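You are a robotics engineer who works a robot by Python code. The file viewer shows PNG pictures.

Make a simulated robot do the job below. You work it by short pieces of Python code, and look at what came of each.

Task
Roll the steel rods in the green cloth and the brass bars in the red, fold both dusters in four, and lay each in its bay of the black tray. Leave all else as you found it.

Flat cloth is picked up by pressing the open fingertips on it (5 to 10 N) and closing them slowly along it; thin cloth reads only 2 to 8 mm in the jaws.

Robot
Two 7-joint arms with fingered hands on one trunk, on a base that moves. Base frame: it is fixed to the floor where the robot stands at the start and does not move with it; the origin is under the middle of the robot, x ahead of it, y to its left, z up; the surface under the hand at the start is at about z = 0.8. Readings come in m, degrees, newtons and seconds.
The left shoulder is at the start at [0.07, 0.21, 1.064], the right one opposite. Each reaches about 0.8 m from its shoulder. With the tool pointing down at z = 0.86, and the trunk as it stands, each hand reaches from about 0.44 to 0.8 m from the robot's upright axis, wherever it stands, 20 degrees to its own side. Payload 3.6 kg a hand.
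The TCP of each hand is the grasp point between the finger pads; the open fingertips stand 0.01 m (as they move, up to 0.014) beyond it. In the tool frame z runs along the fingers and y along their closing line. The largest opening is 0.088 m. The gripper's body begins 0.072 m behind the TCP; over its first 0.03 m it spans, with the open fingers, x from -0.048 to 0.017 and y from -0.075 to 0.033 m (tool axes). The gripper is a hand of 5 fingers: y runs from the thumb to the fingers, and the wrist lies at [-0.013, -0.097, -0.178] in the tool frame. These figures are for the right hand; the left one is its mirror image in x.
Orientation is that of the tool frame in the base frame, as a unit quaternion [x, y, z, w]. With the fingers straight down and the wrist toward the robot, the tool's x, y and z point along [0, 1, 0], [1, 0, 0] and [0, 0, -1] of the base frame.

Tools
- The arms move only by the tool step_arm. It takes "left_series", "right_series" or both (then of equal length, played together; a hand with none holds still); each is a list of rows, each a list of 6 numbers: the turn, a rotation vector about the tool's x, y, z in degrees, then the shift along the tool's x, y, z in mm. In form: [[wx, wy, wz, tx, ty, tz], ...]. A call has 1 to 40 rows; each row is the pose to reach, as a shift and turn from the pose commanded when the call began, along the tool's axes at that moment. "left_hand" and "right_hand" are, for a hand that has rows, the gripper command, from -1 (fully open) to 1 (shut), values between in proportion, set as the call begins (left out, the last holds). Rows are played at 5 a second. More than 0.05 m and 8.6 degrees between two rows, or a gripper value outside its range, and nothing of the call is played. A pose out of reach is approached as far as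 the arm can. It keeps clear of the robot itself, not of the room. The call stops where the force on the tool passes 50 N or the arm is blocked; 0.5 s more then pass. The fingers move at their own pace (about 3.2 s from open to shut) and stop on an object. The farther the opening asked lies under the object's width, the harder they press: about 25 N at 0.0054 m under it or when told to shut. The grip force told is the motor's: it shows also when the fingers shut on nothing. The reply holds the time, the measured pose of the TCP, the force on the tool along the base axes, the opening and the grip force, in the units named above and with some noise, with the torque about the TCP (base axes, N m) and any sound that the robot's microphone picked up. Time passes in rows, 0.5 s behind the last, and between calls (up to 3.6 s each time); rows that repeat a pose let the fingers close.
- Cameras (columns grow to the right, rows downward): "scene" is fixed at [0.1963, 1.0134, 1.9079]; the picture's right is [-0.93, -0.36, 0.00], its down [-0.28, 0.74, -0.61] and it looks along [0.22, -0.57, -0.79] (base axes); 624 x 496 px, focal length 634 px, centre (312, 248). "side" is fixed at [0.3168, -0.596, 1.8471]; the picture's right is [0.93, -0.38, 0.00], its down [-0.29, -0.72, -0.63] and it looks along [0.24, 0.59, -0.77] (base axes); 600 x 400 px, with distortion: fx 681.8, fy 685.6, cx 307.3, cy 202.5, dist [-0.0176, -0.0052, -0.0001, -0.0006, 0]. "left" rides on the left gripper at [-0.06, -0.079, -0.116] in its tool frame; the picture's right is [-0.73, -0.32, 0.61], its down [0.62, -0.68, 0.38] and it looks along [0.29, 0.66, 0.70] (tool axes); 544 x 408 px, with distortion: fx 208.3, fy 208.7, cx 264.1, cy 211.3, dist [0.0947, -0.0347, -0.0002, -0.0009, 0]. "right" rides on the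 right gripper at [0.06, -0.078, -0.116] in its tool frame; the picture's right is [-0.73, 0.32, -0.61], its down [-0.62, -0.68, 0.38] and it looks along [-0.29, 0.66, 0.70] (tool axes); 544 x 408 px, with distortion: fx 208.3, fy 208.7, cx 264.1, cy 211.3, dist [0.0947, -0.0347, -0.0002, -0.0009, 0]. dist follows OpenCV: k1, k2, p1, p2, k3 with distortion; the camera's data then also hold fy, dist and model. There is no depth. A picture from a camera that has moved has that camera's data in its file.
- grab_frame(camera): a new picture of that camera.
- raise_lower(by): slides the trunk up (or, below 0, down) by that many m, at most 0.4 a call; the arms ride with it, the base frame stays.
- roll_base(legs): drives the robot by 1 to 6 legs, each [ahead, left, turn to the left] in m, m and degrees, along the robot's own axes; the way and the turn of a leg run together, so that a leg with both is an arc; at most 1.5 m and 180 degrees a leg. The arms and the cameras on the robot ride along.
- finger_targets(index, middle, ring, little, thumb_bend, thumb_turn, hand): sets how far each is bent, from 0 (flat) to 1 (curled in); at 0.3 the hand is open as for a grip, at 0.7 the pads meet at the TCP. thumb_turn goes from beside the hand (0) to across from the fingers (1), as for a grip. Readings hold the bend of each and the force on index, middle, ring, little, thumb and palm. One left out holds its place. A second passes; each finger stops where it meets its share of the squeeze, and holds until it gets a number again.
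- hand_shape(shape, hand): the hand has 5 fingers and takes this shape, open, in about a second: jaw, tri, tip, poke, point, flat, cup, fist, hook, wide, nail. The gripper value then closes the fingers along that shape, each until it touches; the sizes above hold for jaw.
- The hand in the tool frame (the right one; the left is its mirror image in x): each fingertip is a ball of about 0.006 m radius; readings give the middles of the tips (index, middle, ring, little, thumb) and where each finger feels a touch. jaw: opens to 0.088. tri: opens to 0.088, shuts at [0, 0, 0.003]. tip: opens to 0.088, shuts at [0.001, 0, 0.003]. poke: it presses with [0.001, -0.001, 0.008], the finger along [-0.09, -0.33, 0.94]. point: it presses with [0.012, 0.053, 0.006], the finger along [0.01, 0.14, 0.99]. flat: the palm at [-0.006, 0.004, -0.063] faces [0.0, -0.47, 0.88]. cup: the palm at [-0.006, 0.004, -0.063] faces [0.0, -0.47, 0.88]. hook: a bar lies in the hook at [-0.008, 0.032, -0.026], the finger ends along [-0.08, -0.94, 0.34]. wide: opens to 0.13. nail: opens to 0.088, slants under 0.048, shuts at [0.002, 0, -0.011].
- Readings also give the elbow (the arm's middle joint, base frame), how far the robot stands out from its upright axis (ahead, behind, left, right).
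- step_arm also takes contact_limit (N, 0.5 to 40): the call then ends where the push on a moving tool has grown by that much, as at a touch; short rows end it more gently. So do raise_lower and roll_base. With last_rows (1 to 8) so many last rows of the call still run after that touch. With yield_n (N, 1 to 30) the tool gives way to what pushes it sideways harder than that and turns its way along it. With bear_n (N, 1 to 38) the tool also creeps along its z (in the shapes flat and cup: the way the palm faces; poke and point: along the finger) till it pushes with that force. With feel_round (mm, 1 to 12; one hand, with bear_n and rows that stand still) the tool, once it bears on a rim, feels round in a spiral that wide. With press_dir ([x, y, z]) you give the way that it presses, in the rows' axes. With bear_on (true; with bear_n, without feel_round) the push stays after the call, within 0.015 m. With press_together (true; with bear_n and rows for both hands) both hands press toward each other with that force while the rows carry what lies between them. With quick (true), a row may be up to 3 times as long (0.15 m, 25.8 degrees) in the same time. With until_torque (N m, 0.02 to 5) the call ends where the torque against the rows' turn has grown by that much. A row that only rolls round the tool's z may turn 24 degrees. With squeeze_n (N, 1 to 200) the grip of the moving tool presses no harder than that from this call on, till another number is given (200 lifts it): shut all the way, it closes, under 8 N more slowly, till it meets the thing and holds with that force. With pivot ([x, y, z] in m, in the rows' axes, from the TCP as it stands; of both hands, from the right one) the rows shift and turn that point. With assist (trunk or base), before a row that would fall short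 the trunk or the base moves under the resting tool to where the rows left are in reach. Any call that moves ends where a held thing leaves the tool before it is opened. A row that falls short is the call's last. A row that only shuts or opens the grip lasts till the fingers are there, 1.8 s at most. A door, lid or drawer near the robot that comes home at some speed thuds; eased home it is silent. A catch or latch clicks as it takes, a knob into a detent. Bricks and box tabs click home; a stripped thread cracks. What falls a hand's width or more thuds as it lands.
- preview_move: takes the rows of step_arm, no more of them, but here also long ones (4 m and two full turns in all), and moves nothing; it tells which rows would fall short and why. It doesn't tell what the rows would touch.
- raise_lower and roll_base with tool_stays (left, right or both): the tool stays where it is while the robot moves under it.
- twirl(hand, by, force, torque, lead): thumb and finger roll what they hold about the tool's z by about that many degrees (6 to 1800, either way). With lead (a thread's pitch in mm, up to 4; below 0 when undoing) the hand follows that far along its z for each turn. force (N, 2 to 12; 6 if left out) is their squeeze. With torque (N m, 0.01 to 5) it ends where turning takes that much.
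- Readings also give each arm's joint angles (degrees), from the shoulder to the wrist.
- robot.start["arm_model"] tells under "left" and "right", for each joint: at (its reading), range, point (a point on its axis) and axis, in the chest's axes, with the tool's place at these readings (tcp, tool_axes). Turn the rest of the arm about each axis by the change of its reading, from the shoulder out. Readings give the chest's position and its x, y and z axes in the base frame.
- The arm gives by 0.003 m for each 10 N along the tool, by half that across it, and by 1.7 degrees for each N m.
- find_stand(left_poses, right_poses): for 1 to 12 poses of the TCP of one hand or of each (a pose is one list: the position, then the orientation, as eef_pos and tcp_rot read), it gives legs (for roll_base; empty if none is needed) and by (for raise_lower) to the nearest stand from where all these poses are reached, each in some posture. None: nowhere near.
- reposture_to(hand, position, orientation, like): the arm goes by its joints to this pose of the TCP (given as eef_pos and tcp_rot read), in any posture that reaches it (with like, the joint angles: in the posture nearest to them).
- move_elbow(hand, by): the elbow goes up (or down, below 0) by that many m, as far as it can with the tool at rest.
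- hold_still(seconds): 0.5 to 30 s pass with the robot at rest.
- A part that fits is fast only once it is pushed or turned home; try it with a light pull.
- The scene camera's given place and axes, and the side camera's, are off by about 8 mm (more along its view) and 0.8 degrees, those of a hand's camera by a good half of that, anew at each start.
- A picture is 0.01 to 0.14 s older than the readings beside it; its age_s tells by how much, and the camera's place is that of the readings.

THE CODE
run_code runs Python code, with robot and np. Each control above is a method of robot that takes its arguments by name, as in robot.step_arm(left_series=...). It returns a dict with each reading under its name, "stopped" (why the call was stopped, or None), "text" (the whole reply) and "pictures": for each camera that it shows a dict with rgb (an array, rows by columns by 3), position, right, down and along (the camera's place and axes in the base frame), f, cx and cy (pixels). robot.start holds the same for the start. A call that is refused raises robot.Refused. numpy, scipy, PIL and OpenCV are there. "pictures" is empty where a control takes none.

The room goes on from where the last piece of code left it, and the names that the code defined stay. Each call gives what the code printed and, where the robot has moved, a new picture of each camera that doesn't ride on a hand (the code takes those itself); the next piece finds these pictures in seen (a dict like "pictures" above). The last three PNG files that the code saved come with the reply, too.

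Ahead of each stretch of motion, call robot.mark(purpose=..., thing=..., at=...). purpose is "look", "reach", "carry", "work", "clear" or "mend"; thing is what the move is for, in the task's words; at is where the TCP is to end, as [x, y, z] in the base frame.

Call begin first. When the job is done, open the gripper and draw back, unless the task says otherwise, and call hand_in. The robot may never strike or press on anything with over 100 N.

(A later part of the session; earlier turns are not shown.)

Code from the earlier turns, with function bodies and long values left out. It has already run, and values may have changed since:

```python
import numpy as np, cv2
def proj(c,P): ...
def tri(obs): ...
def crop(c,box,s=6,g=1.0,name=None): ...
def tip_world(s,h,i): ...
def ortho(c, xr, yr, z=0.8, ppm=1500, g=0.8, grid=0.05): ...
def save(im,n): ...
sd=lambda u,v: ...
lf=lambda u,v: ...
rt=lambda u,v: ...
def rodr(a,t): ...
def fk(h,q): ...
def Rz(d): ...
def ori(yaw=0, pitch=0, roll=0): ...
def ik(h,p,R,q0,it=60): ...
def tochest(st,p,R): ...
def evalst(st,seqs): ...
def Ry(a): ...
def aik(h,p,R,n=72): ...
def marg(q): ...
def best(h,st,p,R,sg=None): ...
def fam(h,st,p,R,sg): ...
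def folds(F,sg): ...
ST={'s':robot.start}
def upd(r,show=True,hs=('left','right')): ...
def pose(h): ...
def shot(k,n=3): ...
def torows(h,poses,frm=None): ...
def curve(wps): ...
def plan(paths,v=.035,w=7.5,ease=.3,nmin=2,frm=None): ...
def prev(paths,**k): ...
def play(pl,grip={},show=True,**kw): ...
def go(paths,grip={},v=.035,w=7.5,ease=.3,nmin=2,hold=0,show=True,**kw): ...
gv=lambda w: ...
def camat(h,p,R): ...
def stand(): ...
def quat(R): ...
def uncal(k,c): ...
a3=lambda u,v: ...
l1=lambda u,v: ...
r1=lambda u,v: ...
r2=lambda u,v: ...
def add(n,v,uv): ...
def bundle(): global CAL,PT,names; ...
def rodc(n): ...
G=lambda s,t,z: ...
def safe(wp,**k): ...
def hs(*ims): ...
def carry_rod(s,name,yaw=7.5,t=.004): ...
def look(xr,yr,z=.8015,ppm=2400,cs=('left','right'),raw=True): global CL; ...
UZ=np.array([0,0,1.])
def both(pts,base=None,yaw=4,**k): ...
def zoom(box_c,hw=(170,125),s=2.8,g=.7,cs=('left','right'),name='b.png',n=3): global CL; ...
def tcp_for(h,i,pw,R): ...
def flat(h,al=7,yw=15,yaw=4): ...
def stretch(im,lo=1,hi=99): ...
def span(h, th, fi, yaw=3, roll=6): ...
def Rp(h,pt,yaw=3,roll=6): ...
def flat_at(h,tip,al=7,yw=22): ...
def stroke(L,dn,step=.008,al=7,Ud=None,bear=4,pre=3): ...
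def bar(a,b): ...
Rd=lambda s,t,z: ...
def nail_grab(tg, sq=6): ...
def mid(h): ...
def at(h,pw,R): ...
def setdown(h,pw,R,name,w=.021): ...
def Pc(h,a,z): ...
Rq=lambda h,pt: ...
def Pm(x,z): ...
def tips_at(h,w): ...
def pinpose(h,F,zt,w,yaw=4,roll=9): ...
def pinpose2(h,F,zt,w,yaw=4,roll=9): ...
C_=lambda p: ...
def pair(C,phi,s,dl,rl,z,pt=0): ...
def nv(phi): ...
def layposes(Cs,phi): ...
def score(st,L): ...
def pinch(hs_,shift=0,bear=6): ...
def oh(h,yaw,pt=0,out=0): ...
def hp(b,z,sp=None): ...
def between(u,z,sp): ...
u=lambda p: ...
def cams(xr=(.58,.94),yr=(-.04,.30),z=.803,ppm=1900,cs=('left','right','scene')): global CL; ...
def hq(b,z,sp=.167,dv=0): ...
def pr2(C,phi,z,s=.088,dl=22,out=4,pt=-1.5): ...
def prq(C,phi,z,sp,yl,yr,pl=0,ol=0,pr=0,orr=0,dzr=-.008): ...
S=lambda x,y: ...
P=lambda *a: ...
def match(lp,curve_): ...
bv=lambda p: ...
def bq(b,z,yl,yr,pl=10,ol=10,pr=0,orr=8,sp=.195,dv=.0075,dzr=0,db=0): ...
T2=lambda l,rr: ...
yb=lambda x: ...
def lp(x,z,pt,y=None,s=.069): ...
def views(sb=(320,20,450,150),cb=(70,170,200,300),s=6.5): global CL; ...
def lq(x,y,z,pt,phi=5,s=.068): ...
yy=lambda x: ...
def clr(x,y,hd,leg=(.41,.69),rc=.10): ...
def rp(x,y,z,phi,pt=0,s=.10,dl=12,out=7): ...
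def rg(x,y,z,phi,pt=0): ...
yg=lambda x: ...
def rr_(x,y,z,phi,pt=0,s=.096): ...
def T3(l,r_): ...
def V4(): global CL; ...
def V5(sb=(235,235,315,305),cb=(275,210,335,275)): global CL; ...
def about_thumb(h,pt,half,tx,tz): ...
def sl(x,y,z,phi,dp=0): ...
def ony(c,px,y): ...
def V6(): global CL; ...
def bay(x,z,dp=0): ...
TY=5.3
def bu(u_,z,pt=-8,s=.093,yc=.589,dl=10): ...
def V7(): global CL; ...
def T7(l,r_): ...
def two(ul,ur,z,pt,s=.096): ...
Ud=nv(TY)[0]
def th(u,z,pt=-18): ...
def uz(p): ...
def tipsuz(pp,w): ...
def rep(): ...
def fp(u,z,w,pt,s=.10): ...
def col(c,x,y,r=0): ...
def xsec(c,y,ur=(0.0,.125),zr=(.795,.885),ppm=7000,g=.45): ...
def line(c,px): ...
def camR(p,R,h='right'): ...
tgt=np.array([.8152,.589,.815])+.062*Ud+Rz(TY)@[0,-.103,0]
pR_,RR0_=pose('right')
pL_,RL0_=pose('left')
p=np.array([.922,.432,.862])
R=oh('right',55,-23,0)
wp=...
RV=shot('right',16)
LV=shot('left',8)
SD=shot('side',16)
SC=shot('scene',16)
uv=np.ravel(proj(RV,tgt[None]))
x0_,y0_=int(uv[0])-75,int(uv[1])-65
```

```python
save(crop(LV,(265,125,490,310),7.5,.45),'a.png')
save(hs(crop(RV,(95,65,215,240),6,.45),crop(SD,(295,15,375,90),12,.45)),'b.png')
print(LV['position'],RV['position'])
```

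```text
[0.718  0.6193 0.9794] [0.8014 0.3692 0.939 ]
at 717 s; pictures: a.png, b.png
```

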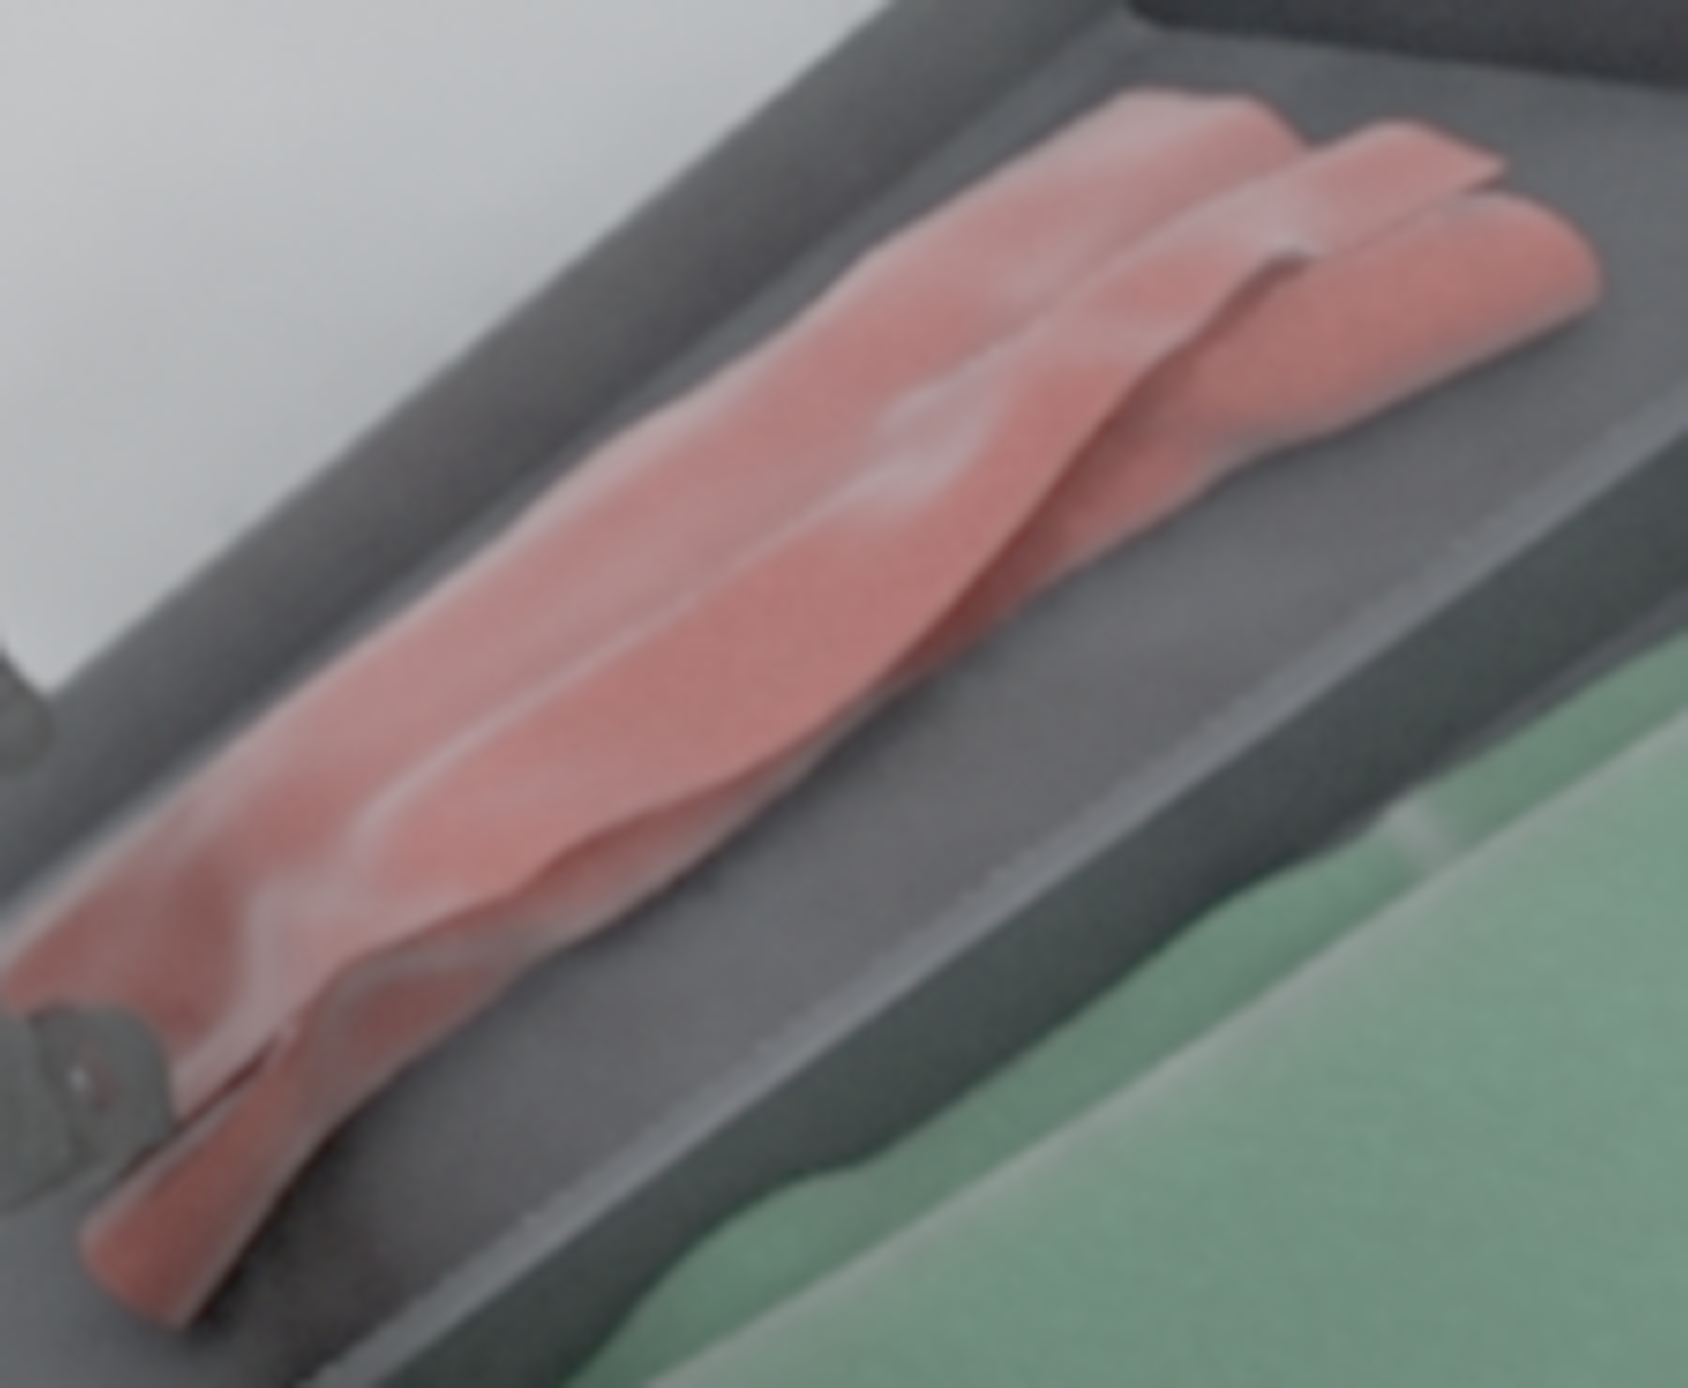

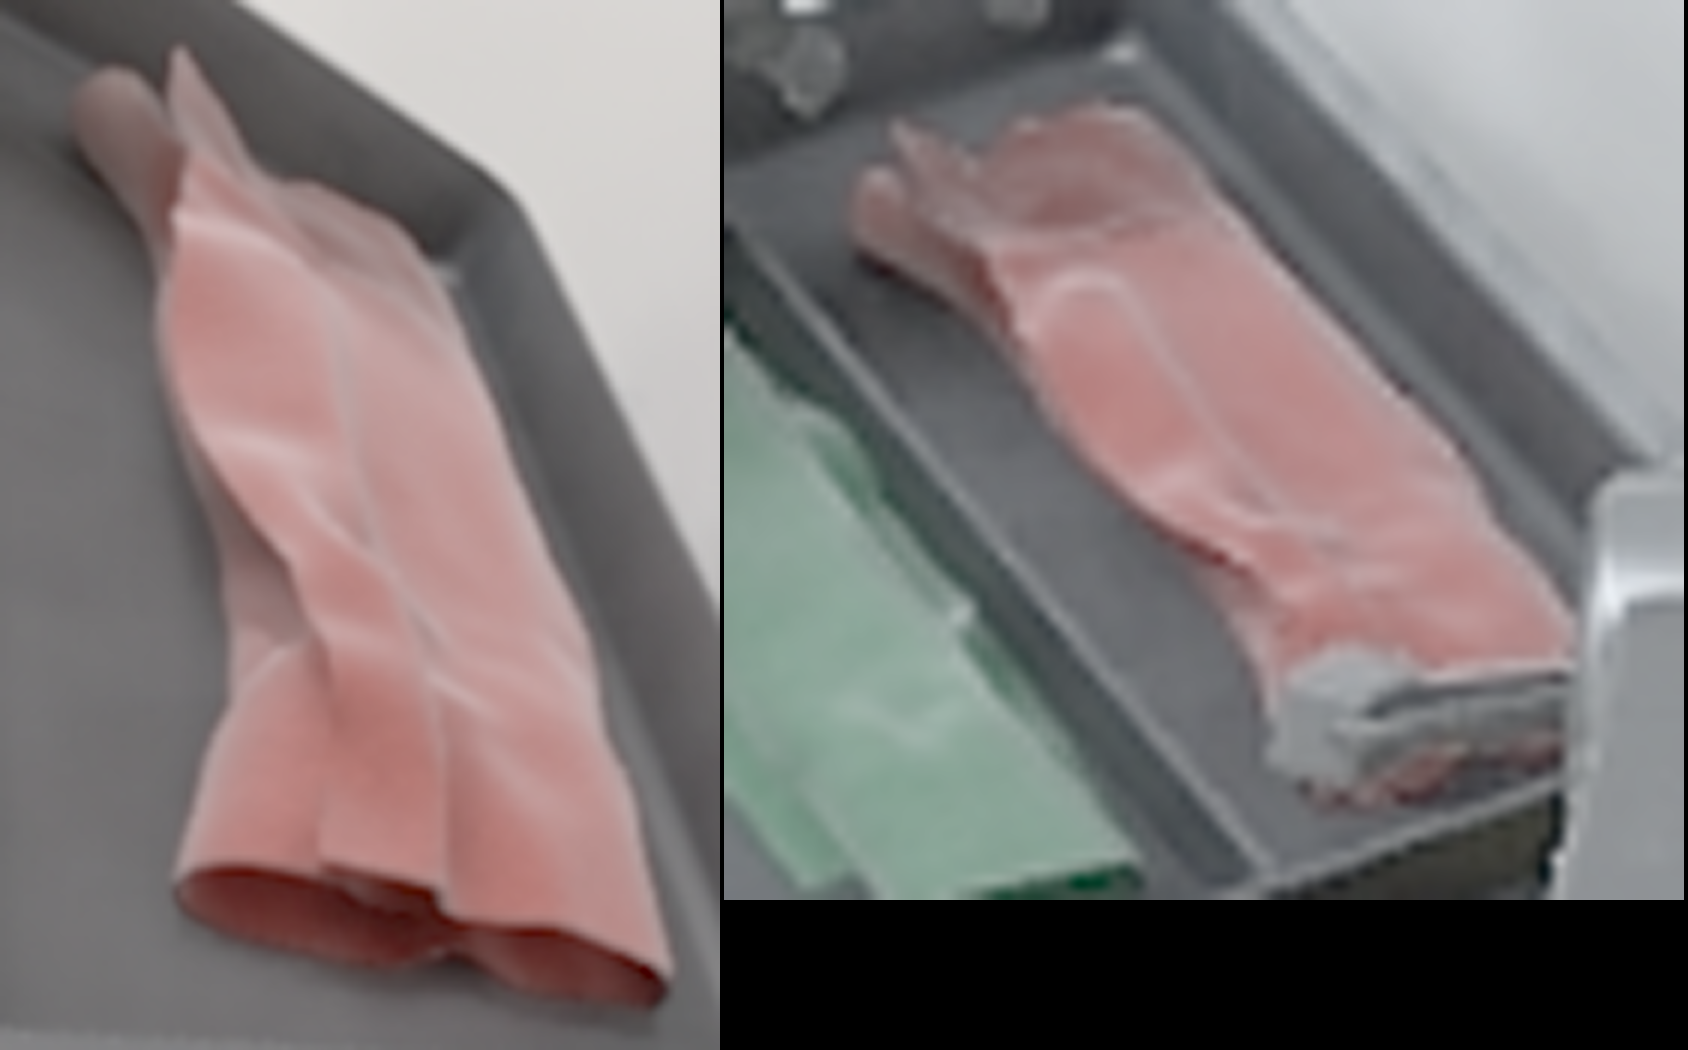

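```python
Vd=Rz(TY)@[0,1,0];B0_=np.array([.8152,.589,0])
def lp_(u,z,w,pt,v=.003,which=4,yaw=0):
    R=oh('left',yaw,pt,7)
    T=[[-.005,.006+w/2,.003],[.009,.006+w/2,.003],[.023,.006+w/2,0],[.036,.007+w/2,-.010],[0,-.006-w/2,.003]]
    t=np.array(T[which]) if which is not None else np.zeros(3)
    return (B0_+u*Ud+v*Vd+z*UZ-R@t,R)
def RVs(n=10,name='a.png'):
    global RV,LV
    RV=shot('right',n);LV=shot('left',n)
    save(hs(crop(RV,(85,55,235,245),5,.45),crop(LV,(190,140,420,330),5,.45)),name)
def repl():
    r=ST['s'];h='left';print(r.get(h+'_mean force'),r.get(h+'_touch'),[uz(tip_world(r,h,i)) for i in (0,1,2,4)])
wp={'left':[lp_(.021,.852,.024,-19,v=.025),lp_(.0205,.836,.024,-21,v=.004),lp_(.023,.8215,.024,-22)]}
print(safe(wp,v=.009,w=3));print(tipsuz({'left':wp['left'][-1]},.024))
robot.mark(purpose='reach',thing='red cloth',at=[float(x) for x in wp['left'][-1][0]])
r=go(wp,{'left':gv(.024)},v=.009,w=3,hold=2,contact_limit=6)
repl();RVs()
```

```text
True
{'left': [(0.0559, 0.5908, 0.8355), (0.0572, 0.6047, 0.8338), (0.0574, 0.6189, 0.8348), (0.0559, 0.633, 0.8428), (0.023, 0.5941, 0.8215)]}
t 722.0 stopped: None
  left [0.8528 0.596  0.8312] ypr [  3.  -21.5  -7.5] F [0.4, 0.4, 0.9] w 0.0227 g 0.0 [0.0, 0.0, 0.0, 0.0, 0.1, 0.1] q [64.2, 31.7, -79.2, 81.2, 26.4, -35.0, 59.4]
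[0.45, 0.16, 0.65] None [(0.0564, 0.5914, 0.8345), (0.0569, 0.6048, 0.8327), (0.0563, 0.6199, 0.8354), (0.0217, 0.5949, 0.8226)]
at 722 s; pictures: scene, side, a.png
```

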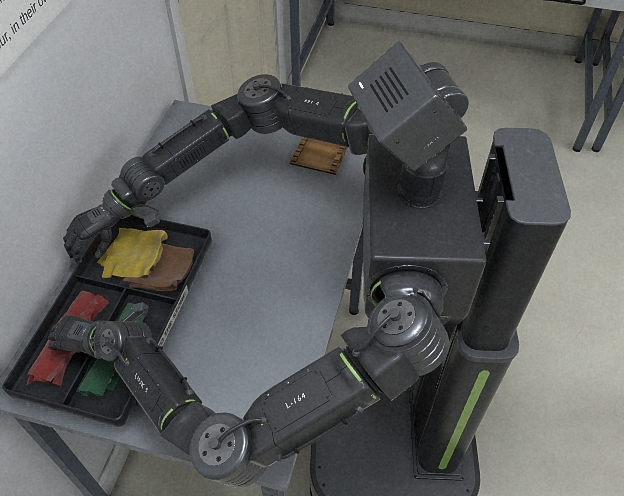

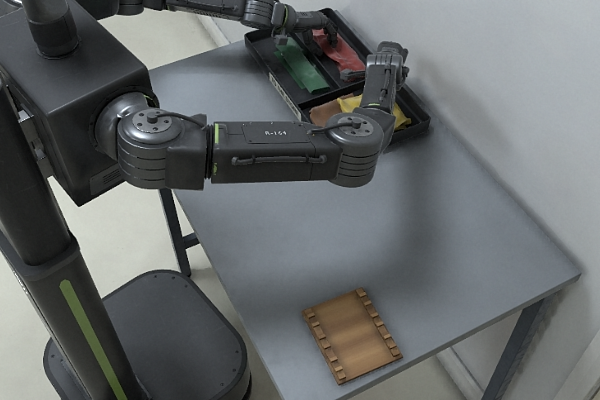

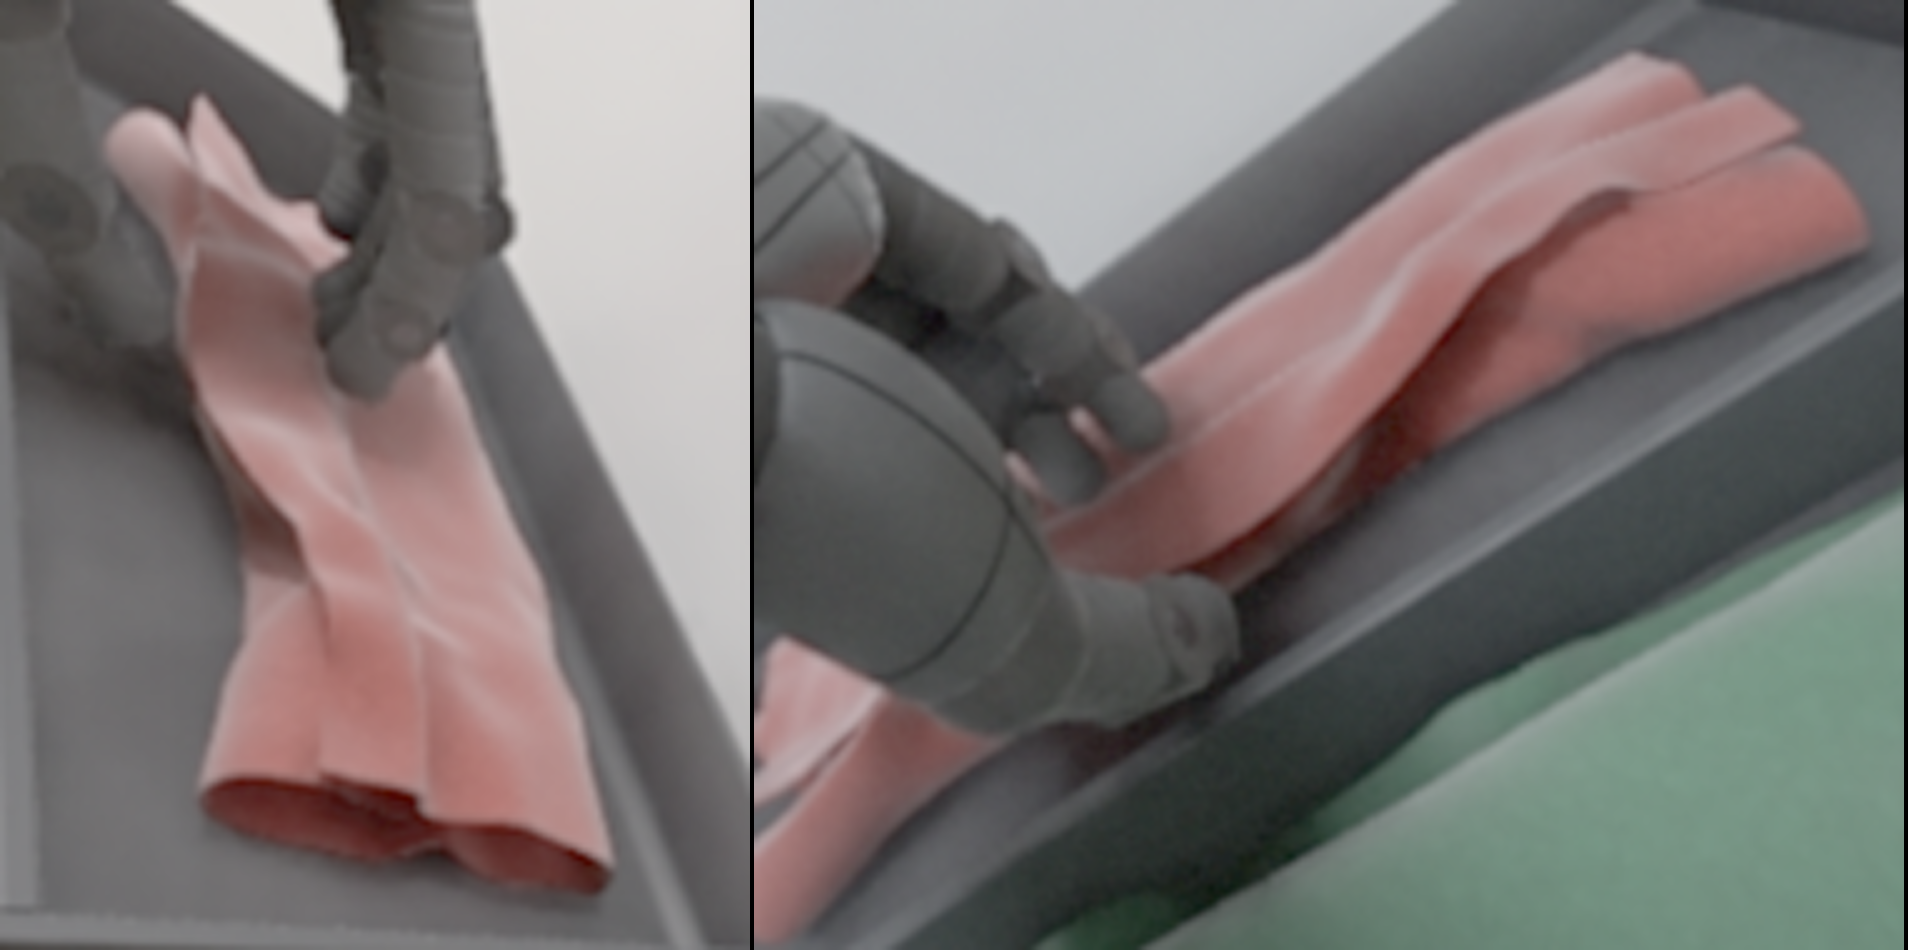

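```python
def curve3(pa,pb):
    from scipy.interpolate import interp1d
    pb=np.array(pb,float);t=np.r_[0,np.cumsum(np.linalg.norm(np.diff(pb,axis=0),axis=1))];f=interp1d(t,pb,axis=0)
    for a in pa:
        best=None
        for s_ in np.linspace(0,t[-1],160):
            b=f(s_);p,e=tri([(RV,(85+a[0]/5,55+a[1]/5)),(LV,(190+(b[0]-754)/5,140+b[1]/5))]);er=sum(np.linalg.norm(x) for x in e)
            if best is None or er<best[0]: best=(er,p,b)
        print(a,uz(best[1]),round(best[0],1),best[2].round())
curve3([(182,330),(192,375),(215,420),(255,475),(295,520),(310,570),(325,620),(322,770)],[(1100,610),(1175,572),(1250,530),(1320,475),(1400,385),(1485,275),(1545,235),(1600,193),(1660,192),(1800,128)])
print('crease');curve3([(340,415),(365,500),(400,570),(420,640),(420,790)],[(1045,525),(1130,475),(1260,388),(1340,345),(1410,262),(1520,170),(1750,88)])
print('rear');curve3([(200,420),(225,490),(245,560),(243,630),(200,800)],[(1150,650),(1230,595),(1340,510),(1450,440),(1590,355),(1860,245)])
```

```text
(182, 330) (0.0313, 0.5913, 0.823) 0.2 [1188.  565.]
(192, 375) (0.0324, 0.581, 0.821) 0.0 [1250.  530.]
(215, 420) (0.0359, 0.5735, 0.8188) 0.0 [1293.  496.]
(255, 475) (0.0448, 0.572, 0.8122) 0.0 [1311.  482.]
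(295, 520) (0.0562, 0.5763, 0.8032) 0.0 [1302.  489.]
(310, 570) (0.0391, 0.5246, 0.8293) 0.0 [1534.  243.]
(325, 620) (0.0397, 0.5138, 0.8292) 0.4 [1600.  193.]
(322, 770) (0.0394, 0.4904, 0.8201) 0.0 [1780.  137.]
crease
(340, 415) (0.0555, 0.5823, 0.8263) 0.0 [1202.  427.]
(365, 500) (0.0577, 0.5617, 0.823) 0.0 [1311.  361.]
(400, 570) (0.0556, 0.5347, 0.829) 0.0 [1435.  241.]
(420, 640) (0.0545, 0.5158, 0.83) 0.3 [1540.  163.]
(420, 790) (0.0531, 0.4895, 0.8216) 0.0 [1725.   97.]
rear
(200, 420) (0.0403, 0.5921, 0.8064) 0.0 [1235.  591.]
(225, 490) (0.0421, 0.572, 0.8064) 0.0 [1333.  515.]
(245, 560) (0.0441, 0.5558, 0.8042) 0.0 [1420.  459.]
(243, 630) (0.0399, 0.533, 0.8066) 0.0 [1548.  381.]
(200, 800) (0.03, 0.4936, 0.8054) 0.2 [1836.  255.]
at 722 s; pictures: none, as the robot has not moved
```

```python
wp={'left':[lp_(.0262,.8195,.029,-25),lp_(.031,.8165,.029,-28)]}
print(safe(wp,v=.003,w=2));print(tipsuz({'left':wp['left'][-1]},.029))
robot.mark(purpose='reach',thing='red cloth',at=[float(x) for x in wp['left'][-1][0]])
r=go(wp,{'left':gv(.029)},v=.003,w=2,hold=2)
repl();RVs()
```

```text
True
{'left': [(0.0668, 0.5922, 0.8362), (0.0681, 0.6061, 0.8345), (0.068, 0.6203, 0.8354), (0.0655, 0.6344, 0.8431), (0.031, 0.5949, 0.8165)]}
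t 723.4 stopped: None
  left [0.863  0.597  0.8281] ypr [  3.6 -28.   -7.9] F [0.4, 0.0, 0.8] w 0.028 g 0.0 [0.1, 0.0, 0.1, 0.1, 0.0, 0.1] q [58.6, 30.5, -73.9, 79.7, 13.9, -30.9, 64.3]
[0.78, -0.03, 1.05] None [(0.068, 0.5926, 0.8351), (0.0691, 0.6081, 0.8337), (0.0691, 0.6209, 0.8347), (0.0303, 0.5958, 0.8158)]
at 723 s; pictures: scene, side, a.png
```

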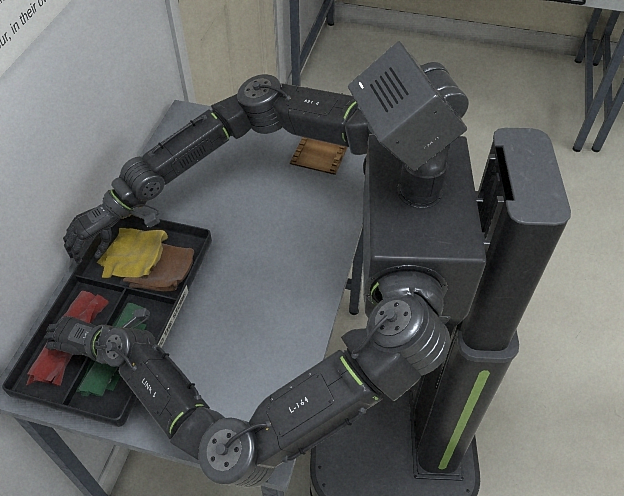

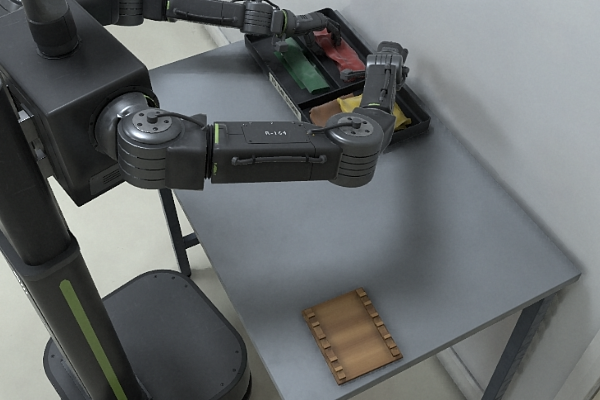

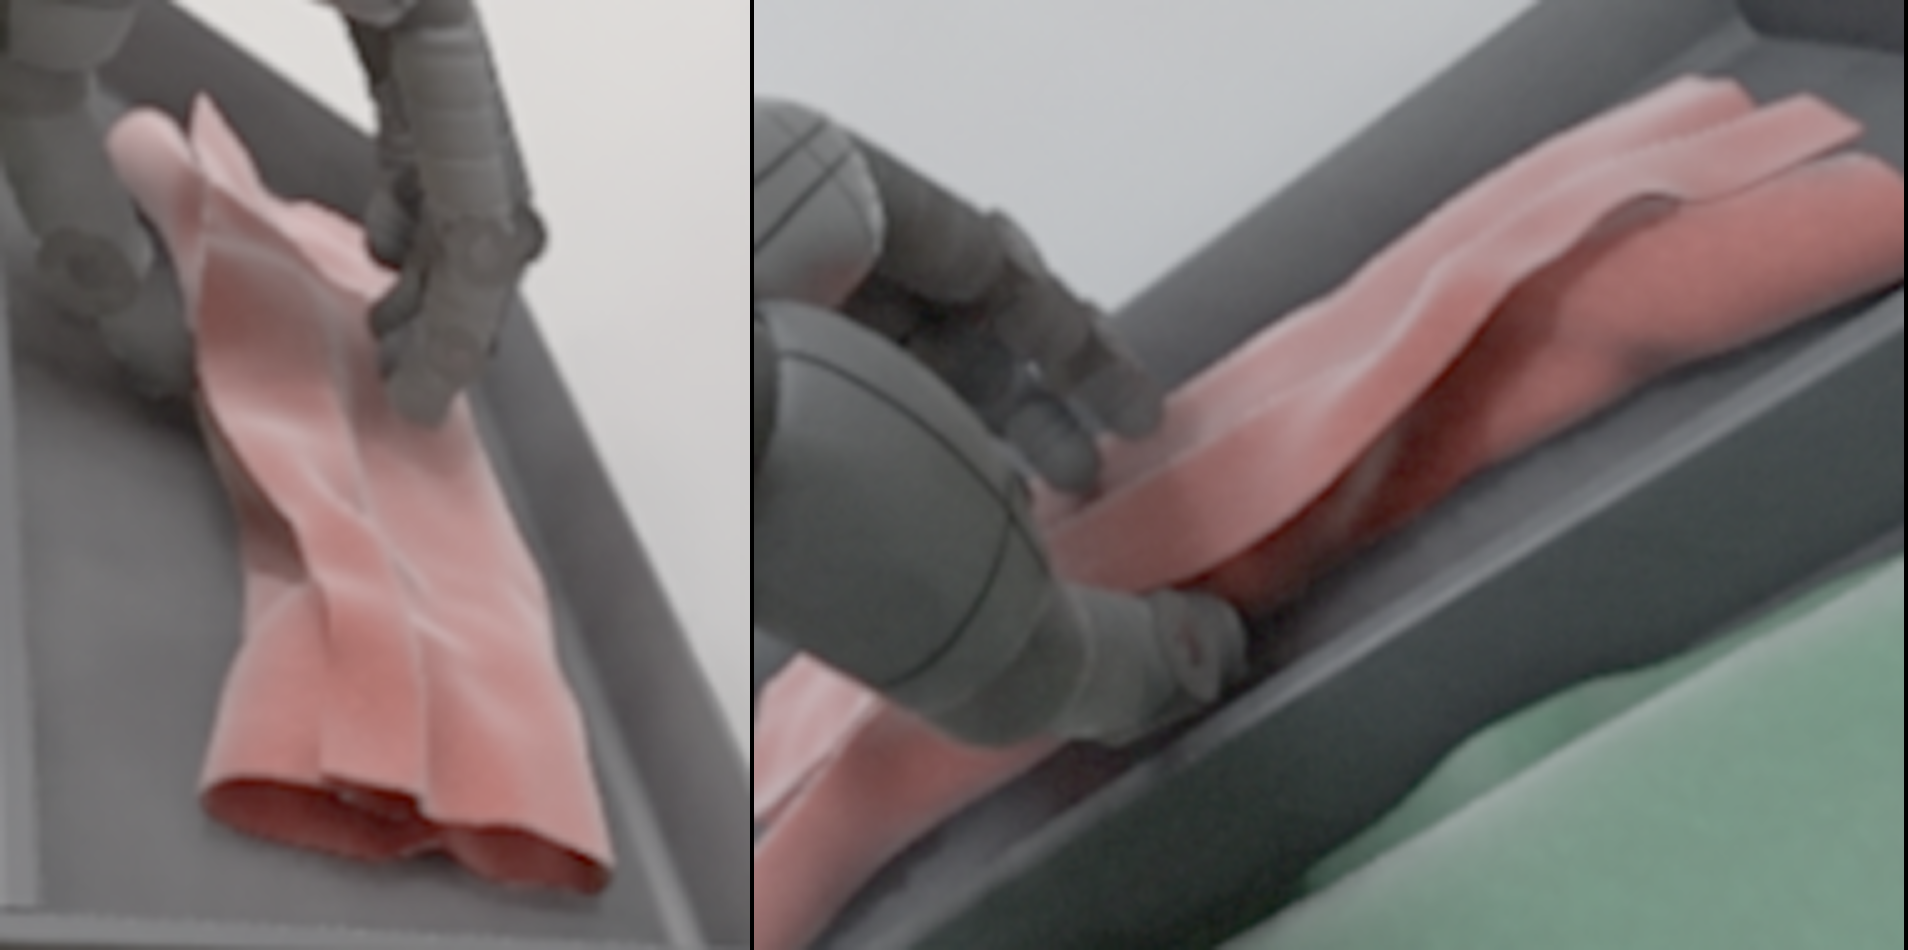

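```python
wp={'left':[lp_(.0328,.8195,.023,-24),lp_(.0335,.825,.016,-18)]}
print(safe(wp,v=.003,w=2.5));print(tipsuz({'left':wp['left'][-1]},.016))
robot.mark(purpose='work',thing='red cloth',at=[float(x) for x in wp['left'][-1][0]])
r=go(wp,{'left':gv(.016)},v=.0035,w=3,ease=0,hold=2,squeeze_n=7)
repl();RVs()
```

```text
True
{'left': [(0.0597, 0.5912, 0.8342), (0.0609, 0.6051, 0.8325), (0.0613, 0.6193, 0.8336), (0.0605, 0.6334, 0.8418), (0.0335, 0.5951, 0.825)]}
t 725.2 stopped: None
  left [0.8605 0.5957 0.8321] ypr [  2.2 -18.   -7.3] F [0.8, 0.2, 0.8] w 0.0118 g 1.2 [0.0, 0.0, 0.0, 0.1, 0.0, 0.0] q [69.0, 29.9, -83.8, 77.0, 35.8, -34.4, 55.0]
[0.68, 0.17, 0.69] None [(0.0553, 0.5907, 0.8336), (0.0585, 0.6049, 0.832), (0.0548, 0.6191, 0.83), (0.037, 0.5945, 0.8273)]
at 725 s; pictures: scene, side, a.png
```

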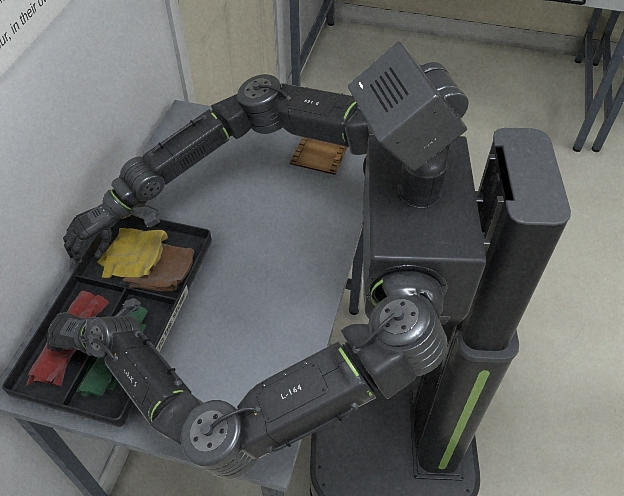

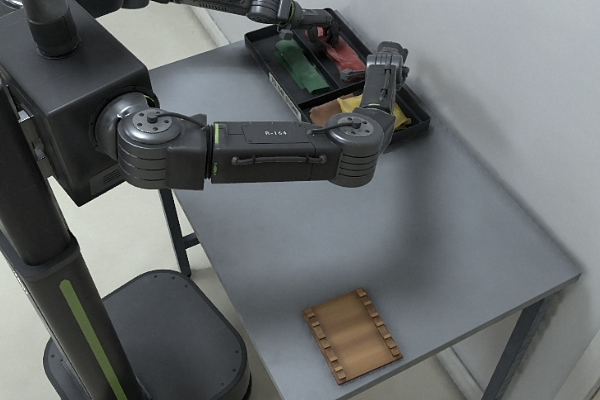

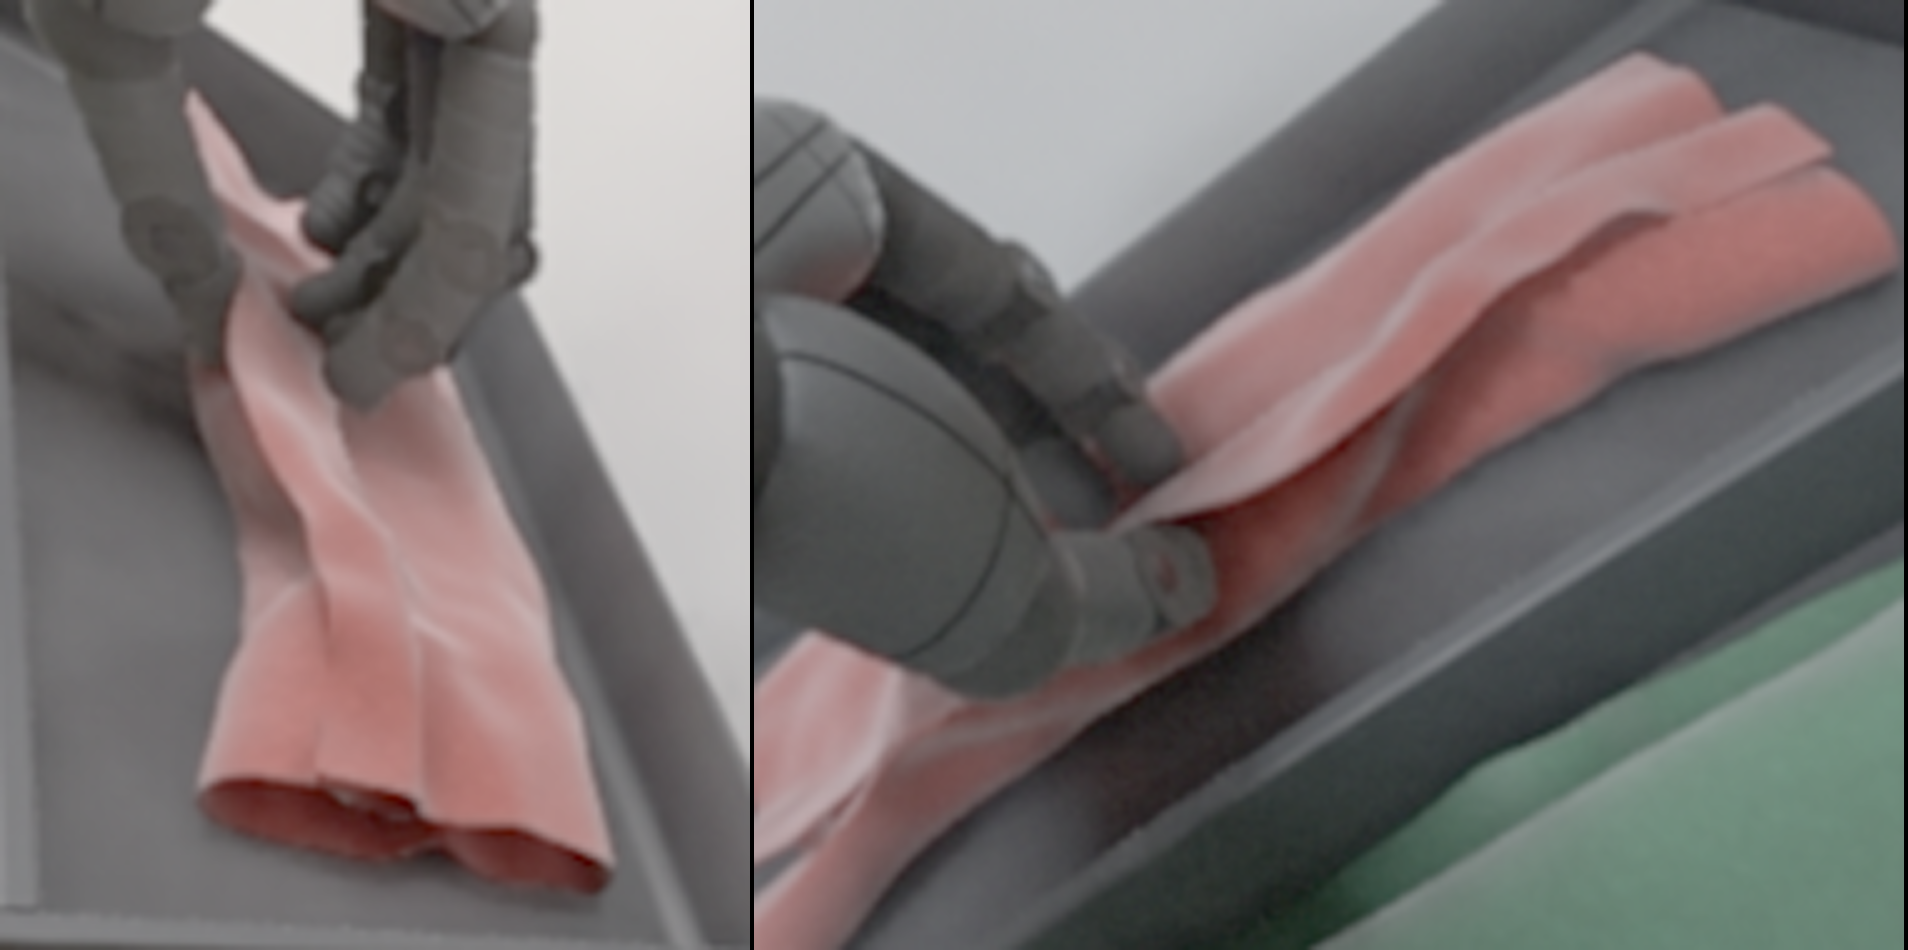

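```python
a_=lp_(.046,.8355,0,-16,v=.003,which=None);a_=(pose('left')[0]+UZ*.0035+Ud*.0005,a_[1])
b_=(a_[0]+UZ*.024+Ud*.008,a_[1])
pl={'left':[a_]*6+plan({'left':[b_]},v=.005,w=2,frm={'left':a_})['left']};pl['left']+=[pl['left'][-1]]*2
robot.mark(purpose='work',thing='red cloth',at=[float(x) for x in b_[0]])
r=play(pl,{'left':1},squeeze_n=18)
repl();RVs()
```

```text
t 728.5 stopped: None
  left [0.8694 0.5968 0.859 ] ypr [  2.2 -16.   -7.5] F [1.0, 0.0, -2.8] w 0.0006 g 18.6 [0.0, 0.0, 0.0, 0.0, 0.1, 0.0] q [73.4, 29.0, -84.4, 75.4, 44.6, -37.1, 49.7]
[1.17, 0.21, -2.82] None [(0.0608, 0.5883, 0.8578), (0.0608, 0.605, 0.8565), (0.0575, 0.6195, 0.8552), (0.0536, 0.5956, 0.8589)]
at 729 s; pictures: scene, side, a.png
```

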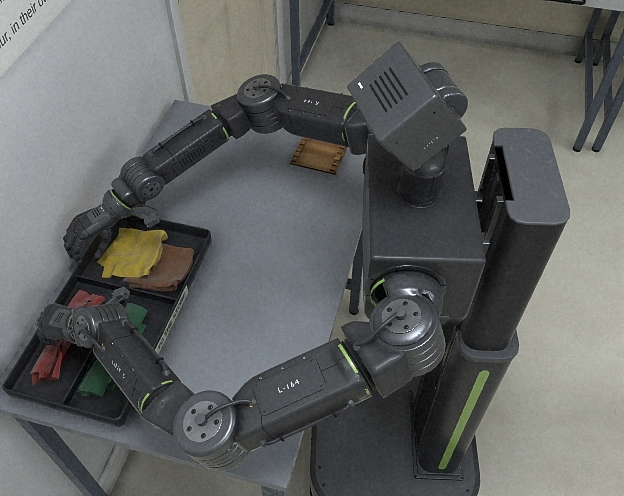

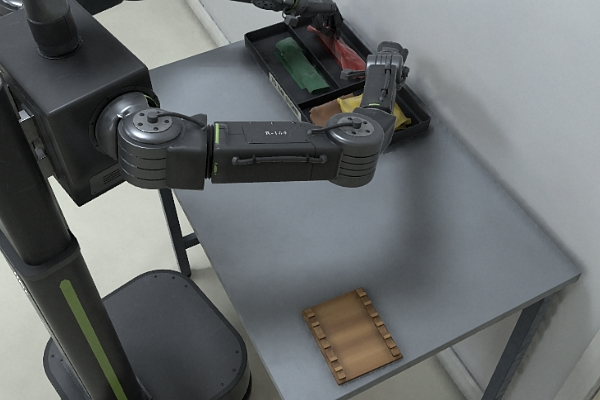

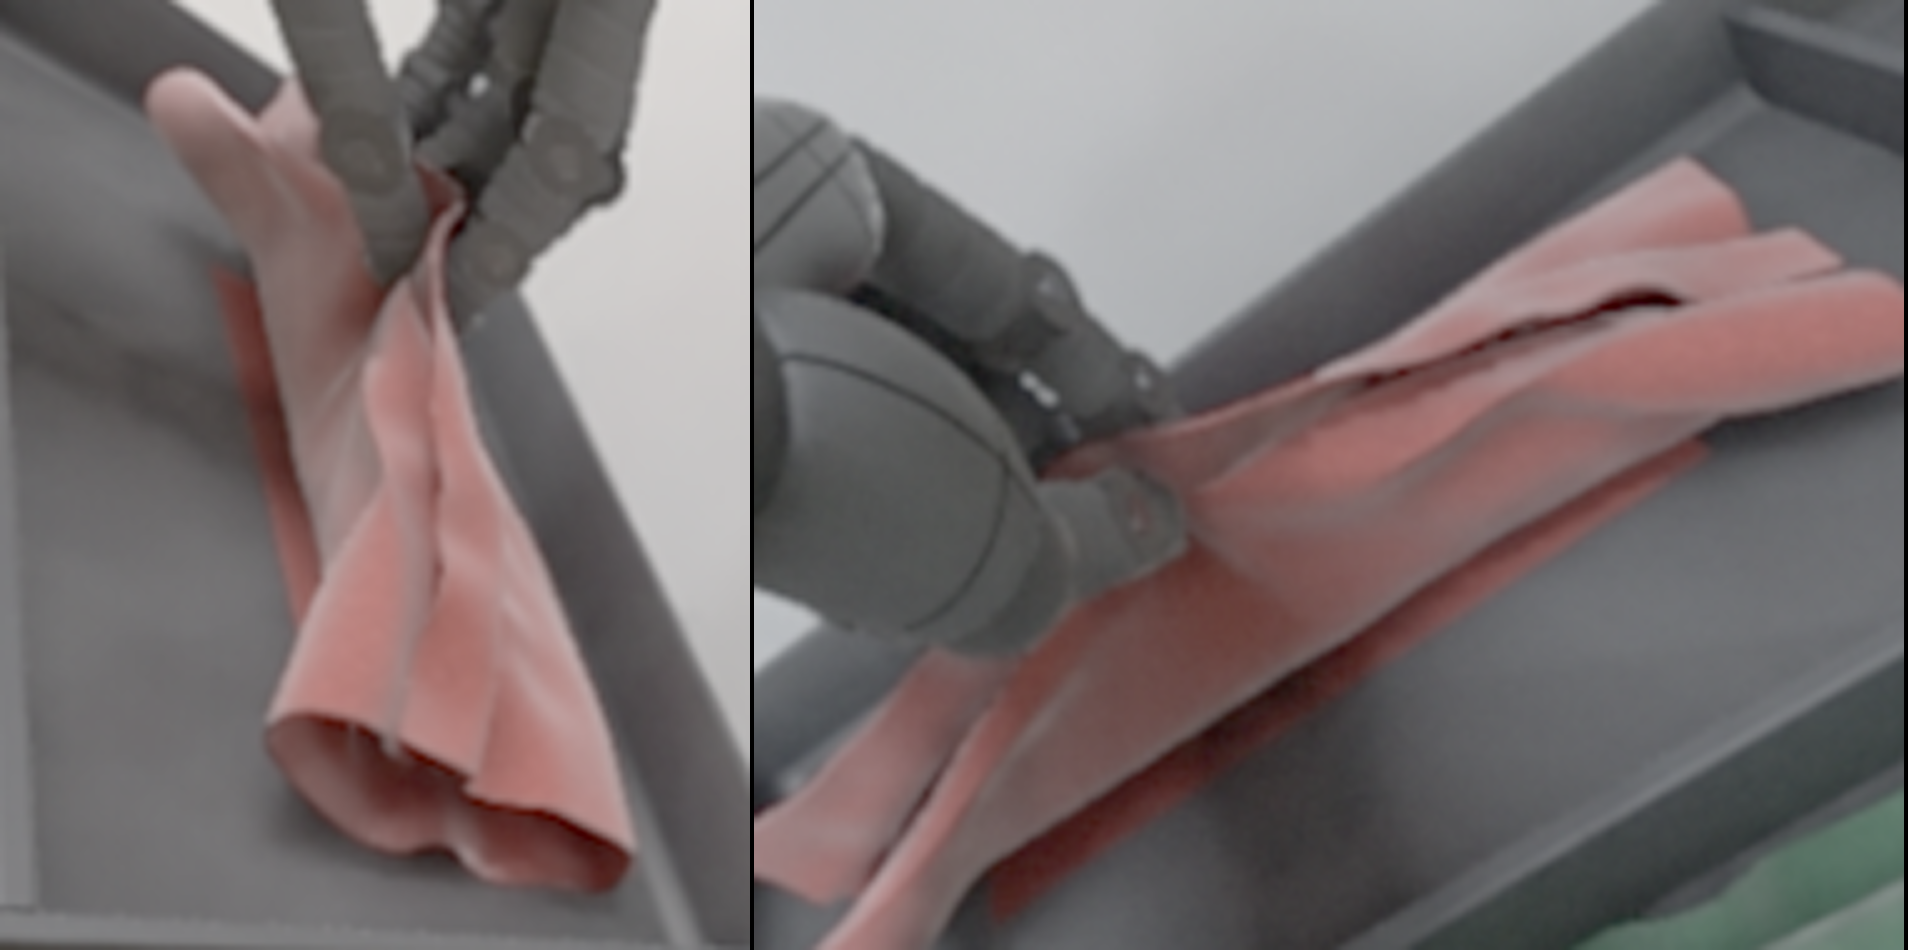

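```python
p_,R_=pose('left')
a_=(p_-UZ*.013-Ud*.005,R_);b_=(a_[0]+Ud*.005+UZ*.0015,R_)
robot.mark(purpose='mend',thing='red cloth',at=[float(x) for x in b_[0]])
r=go({'left':[a_]},v=.005,show=False)
r=play({'left':[(a_[0]+(b_[0]-a_[0])*t,R_) for t in(.4,.8,1,1,1)]},{'left':gv(.0125)})
repl();RVs()
```

```text
t 731.0 stopped: None
  left [0.8696 0.5964 0.8472] ypr [  2.2 -16.   -7.5] F [0.4, 0.0, 0.4] w 0.0134 g 0.0 [0.0, 0.1, 0.0, 0.1, 0.0, 0.0] q [72.1, 28.4, -84.3, 74.2, 43.5, -35.9, 49.8]
[0.29, -0.09, 0.48] None [(0.0677, 0.5923, 0.848), (0.0675, 0.6063, 0.8461), (0.0701, 0.6197, 0.8476), (0.0428, 0.596, 0.8405)]
at 731 s; pictures: scene, side, a.png
```

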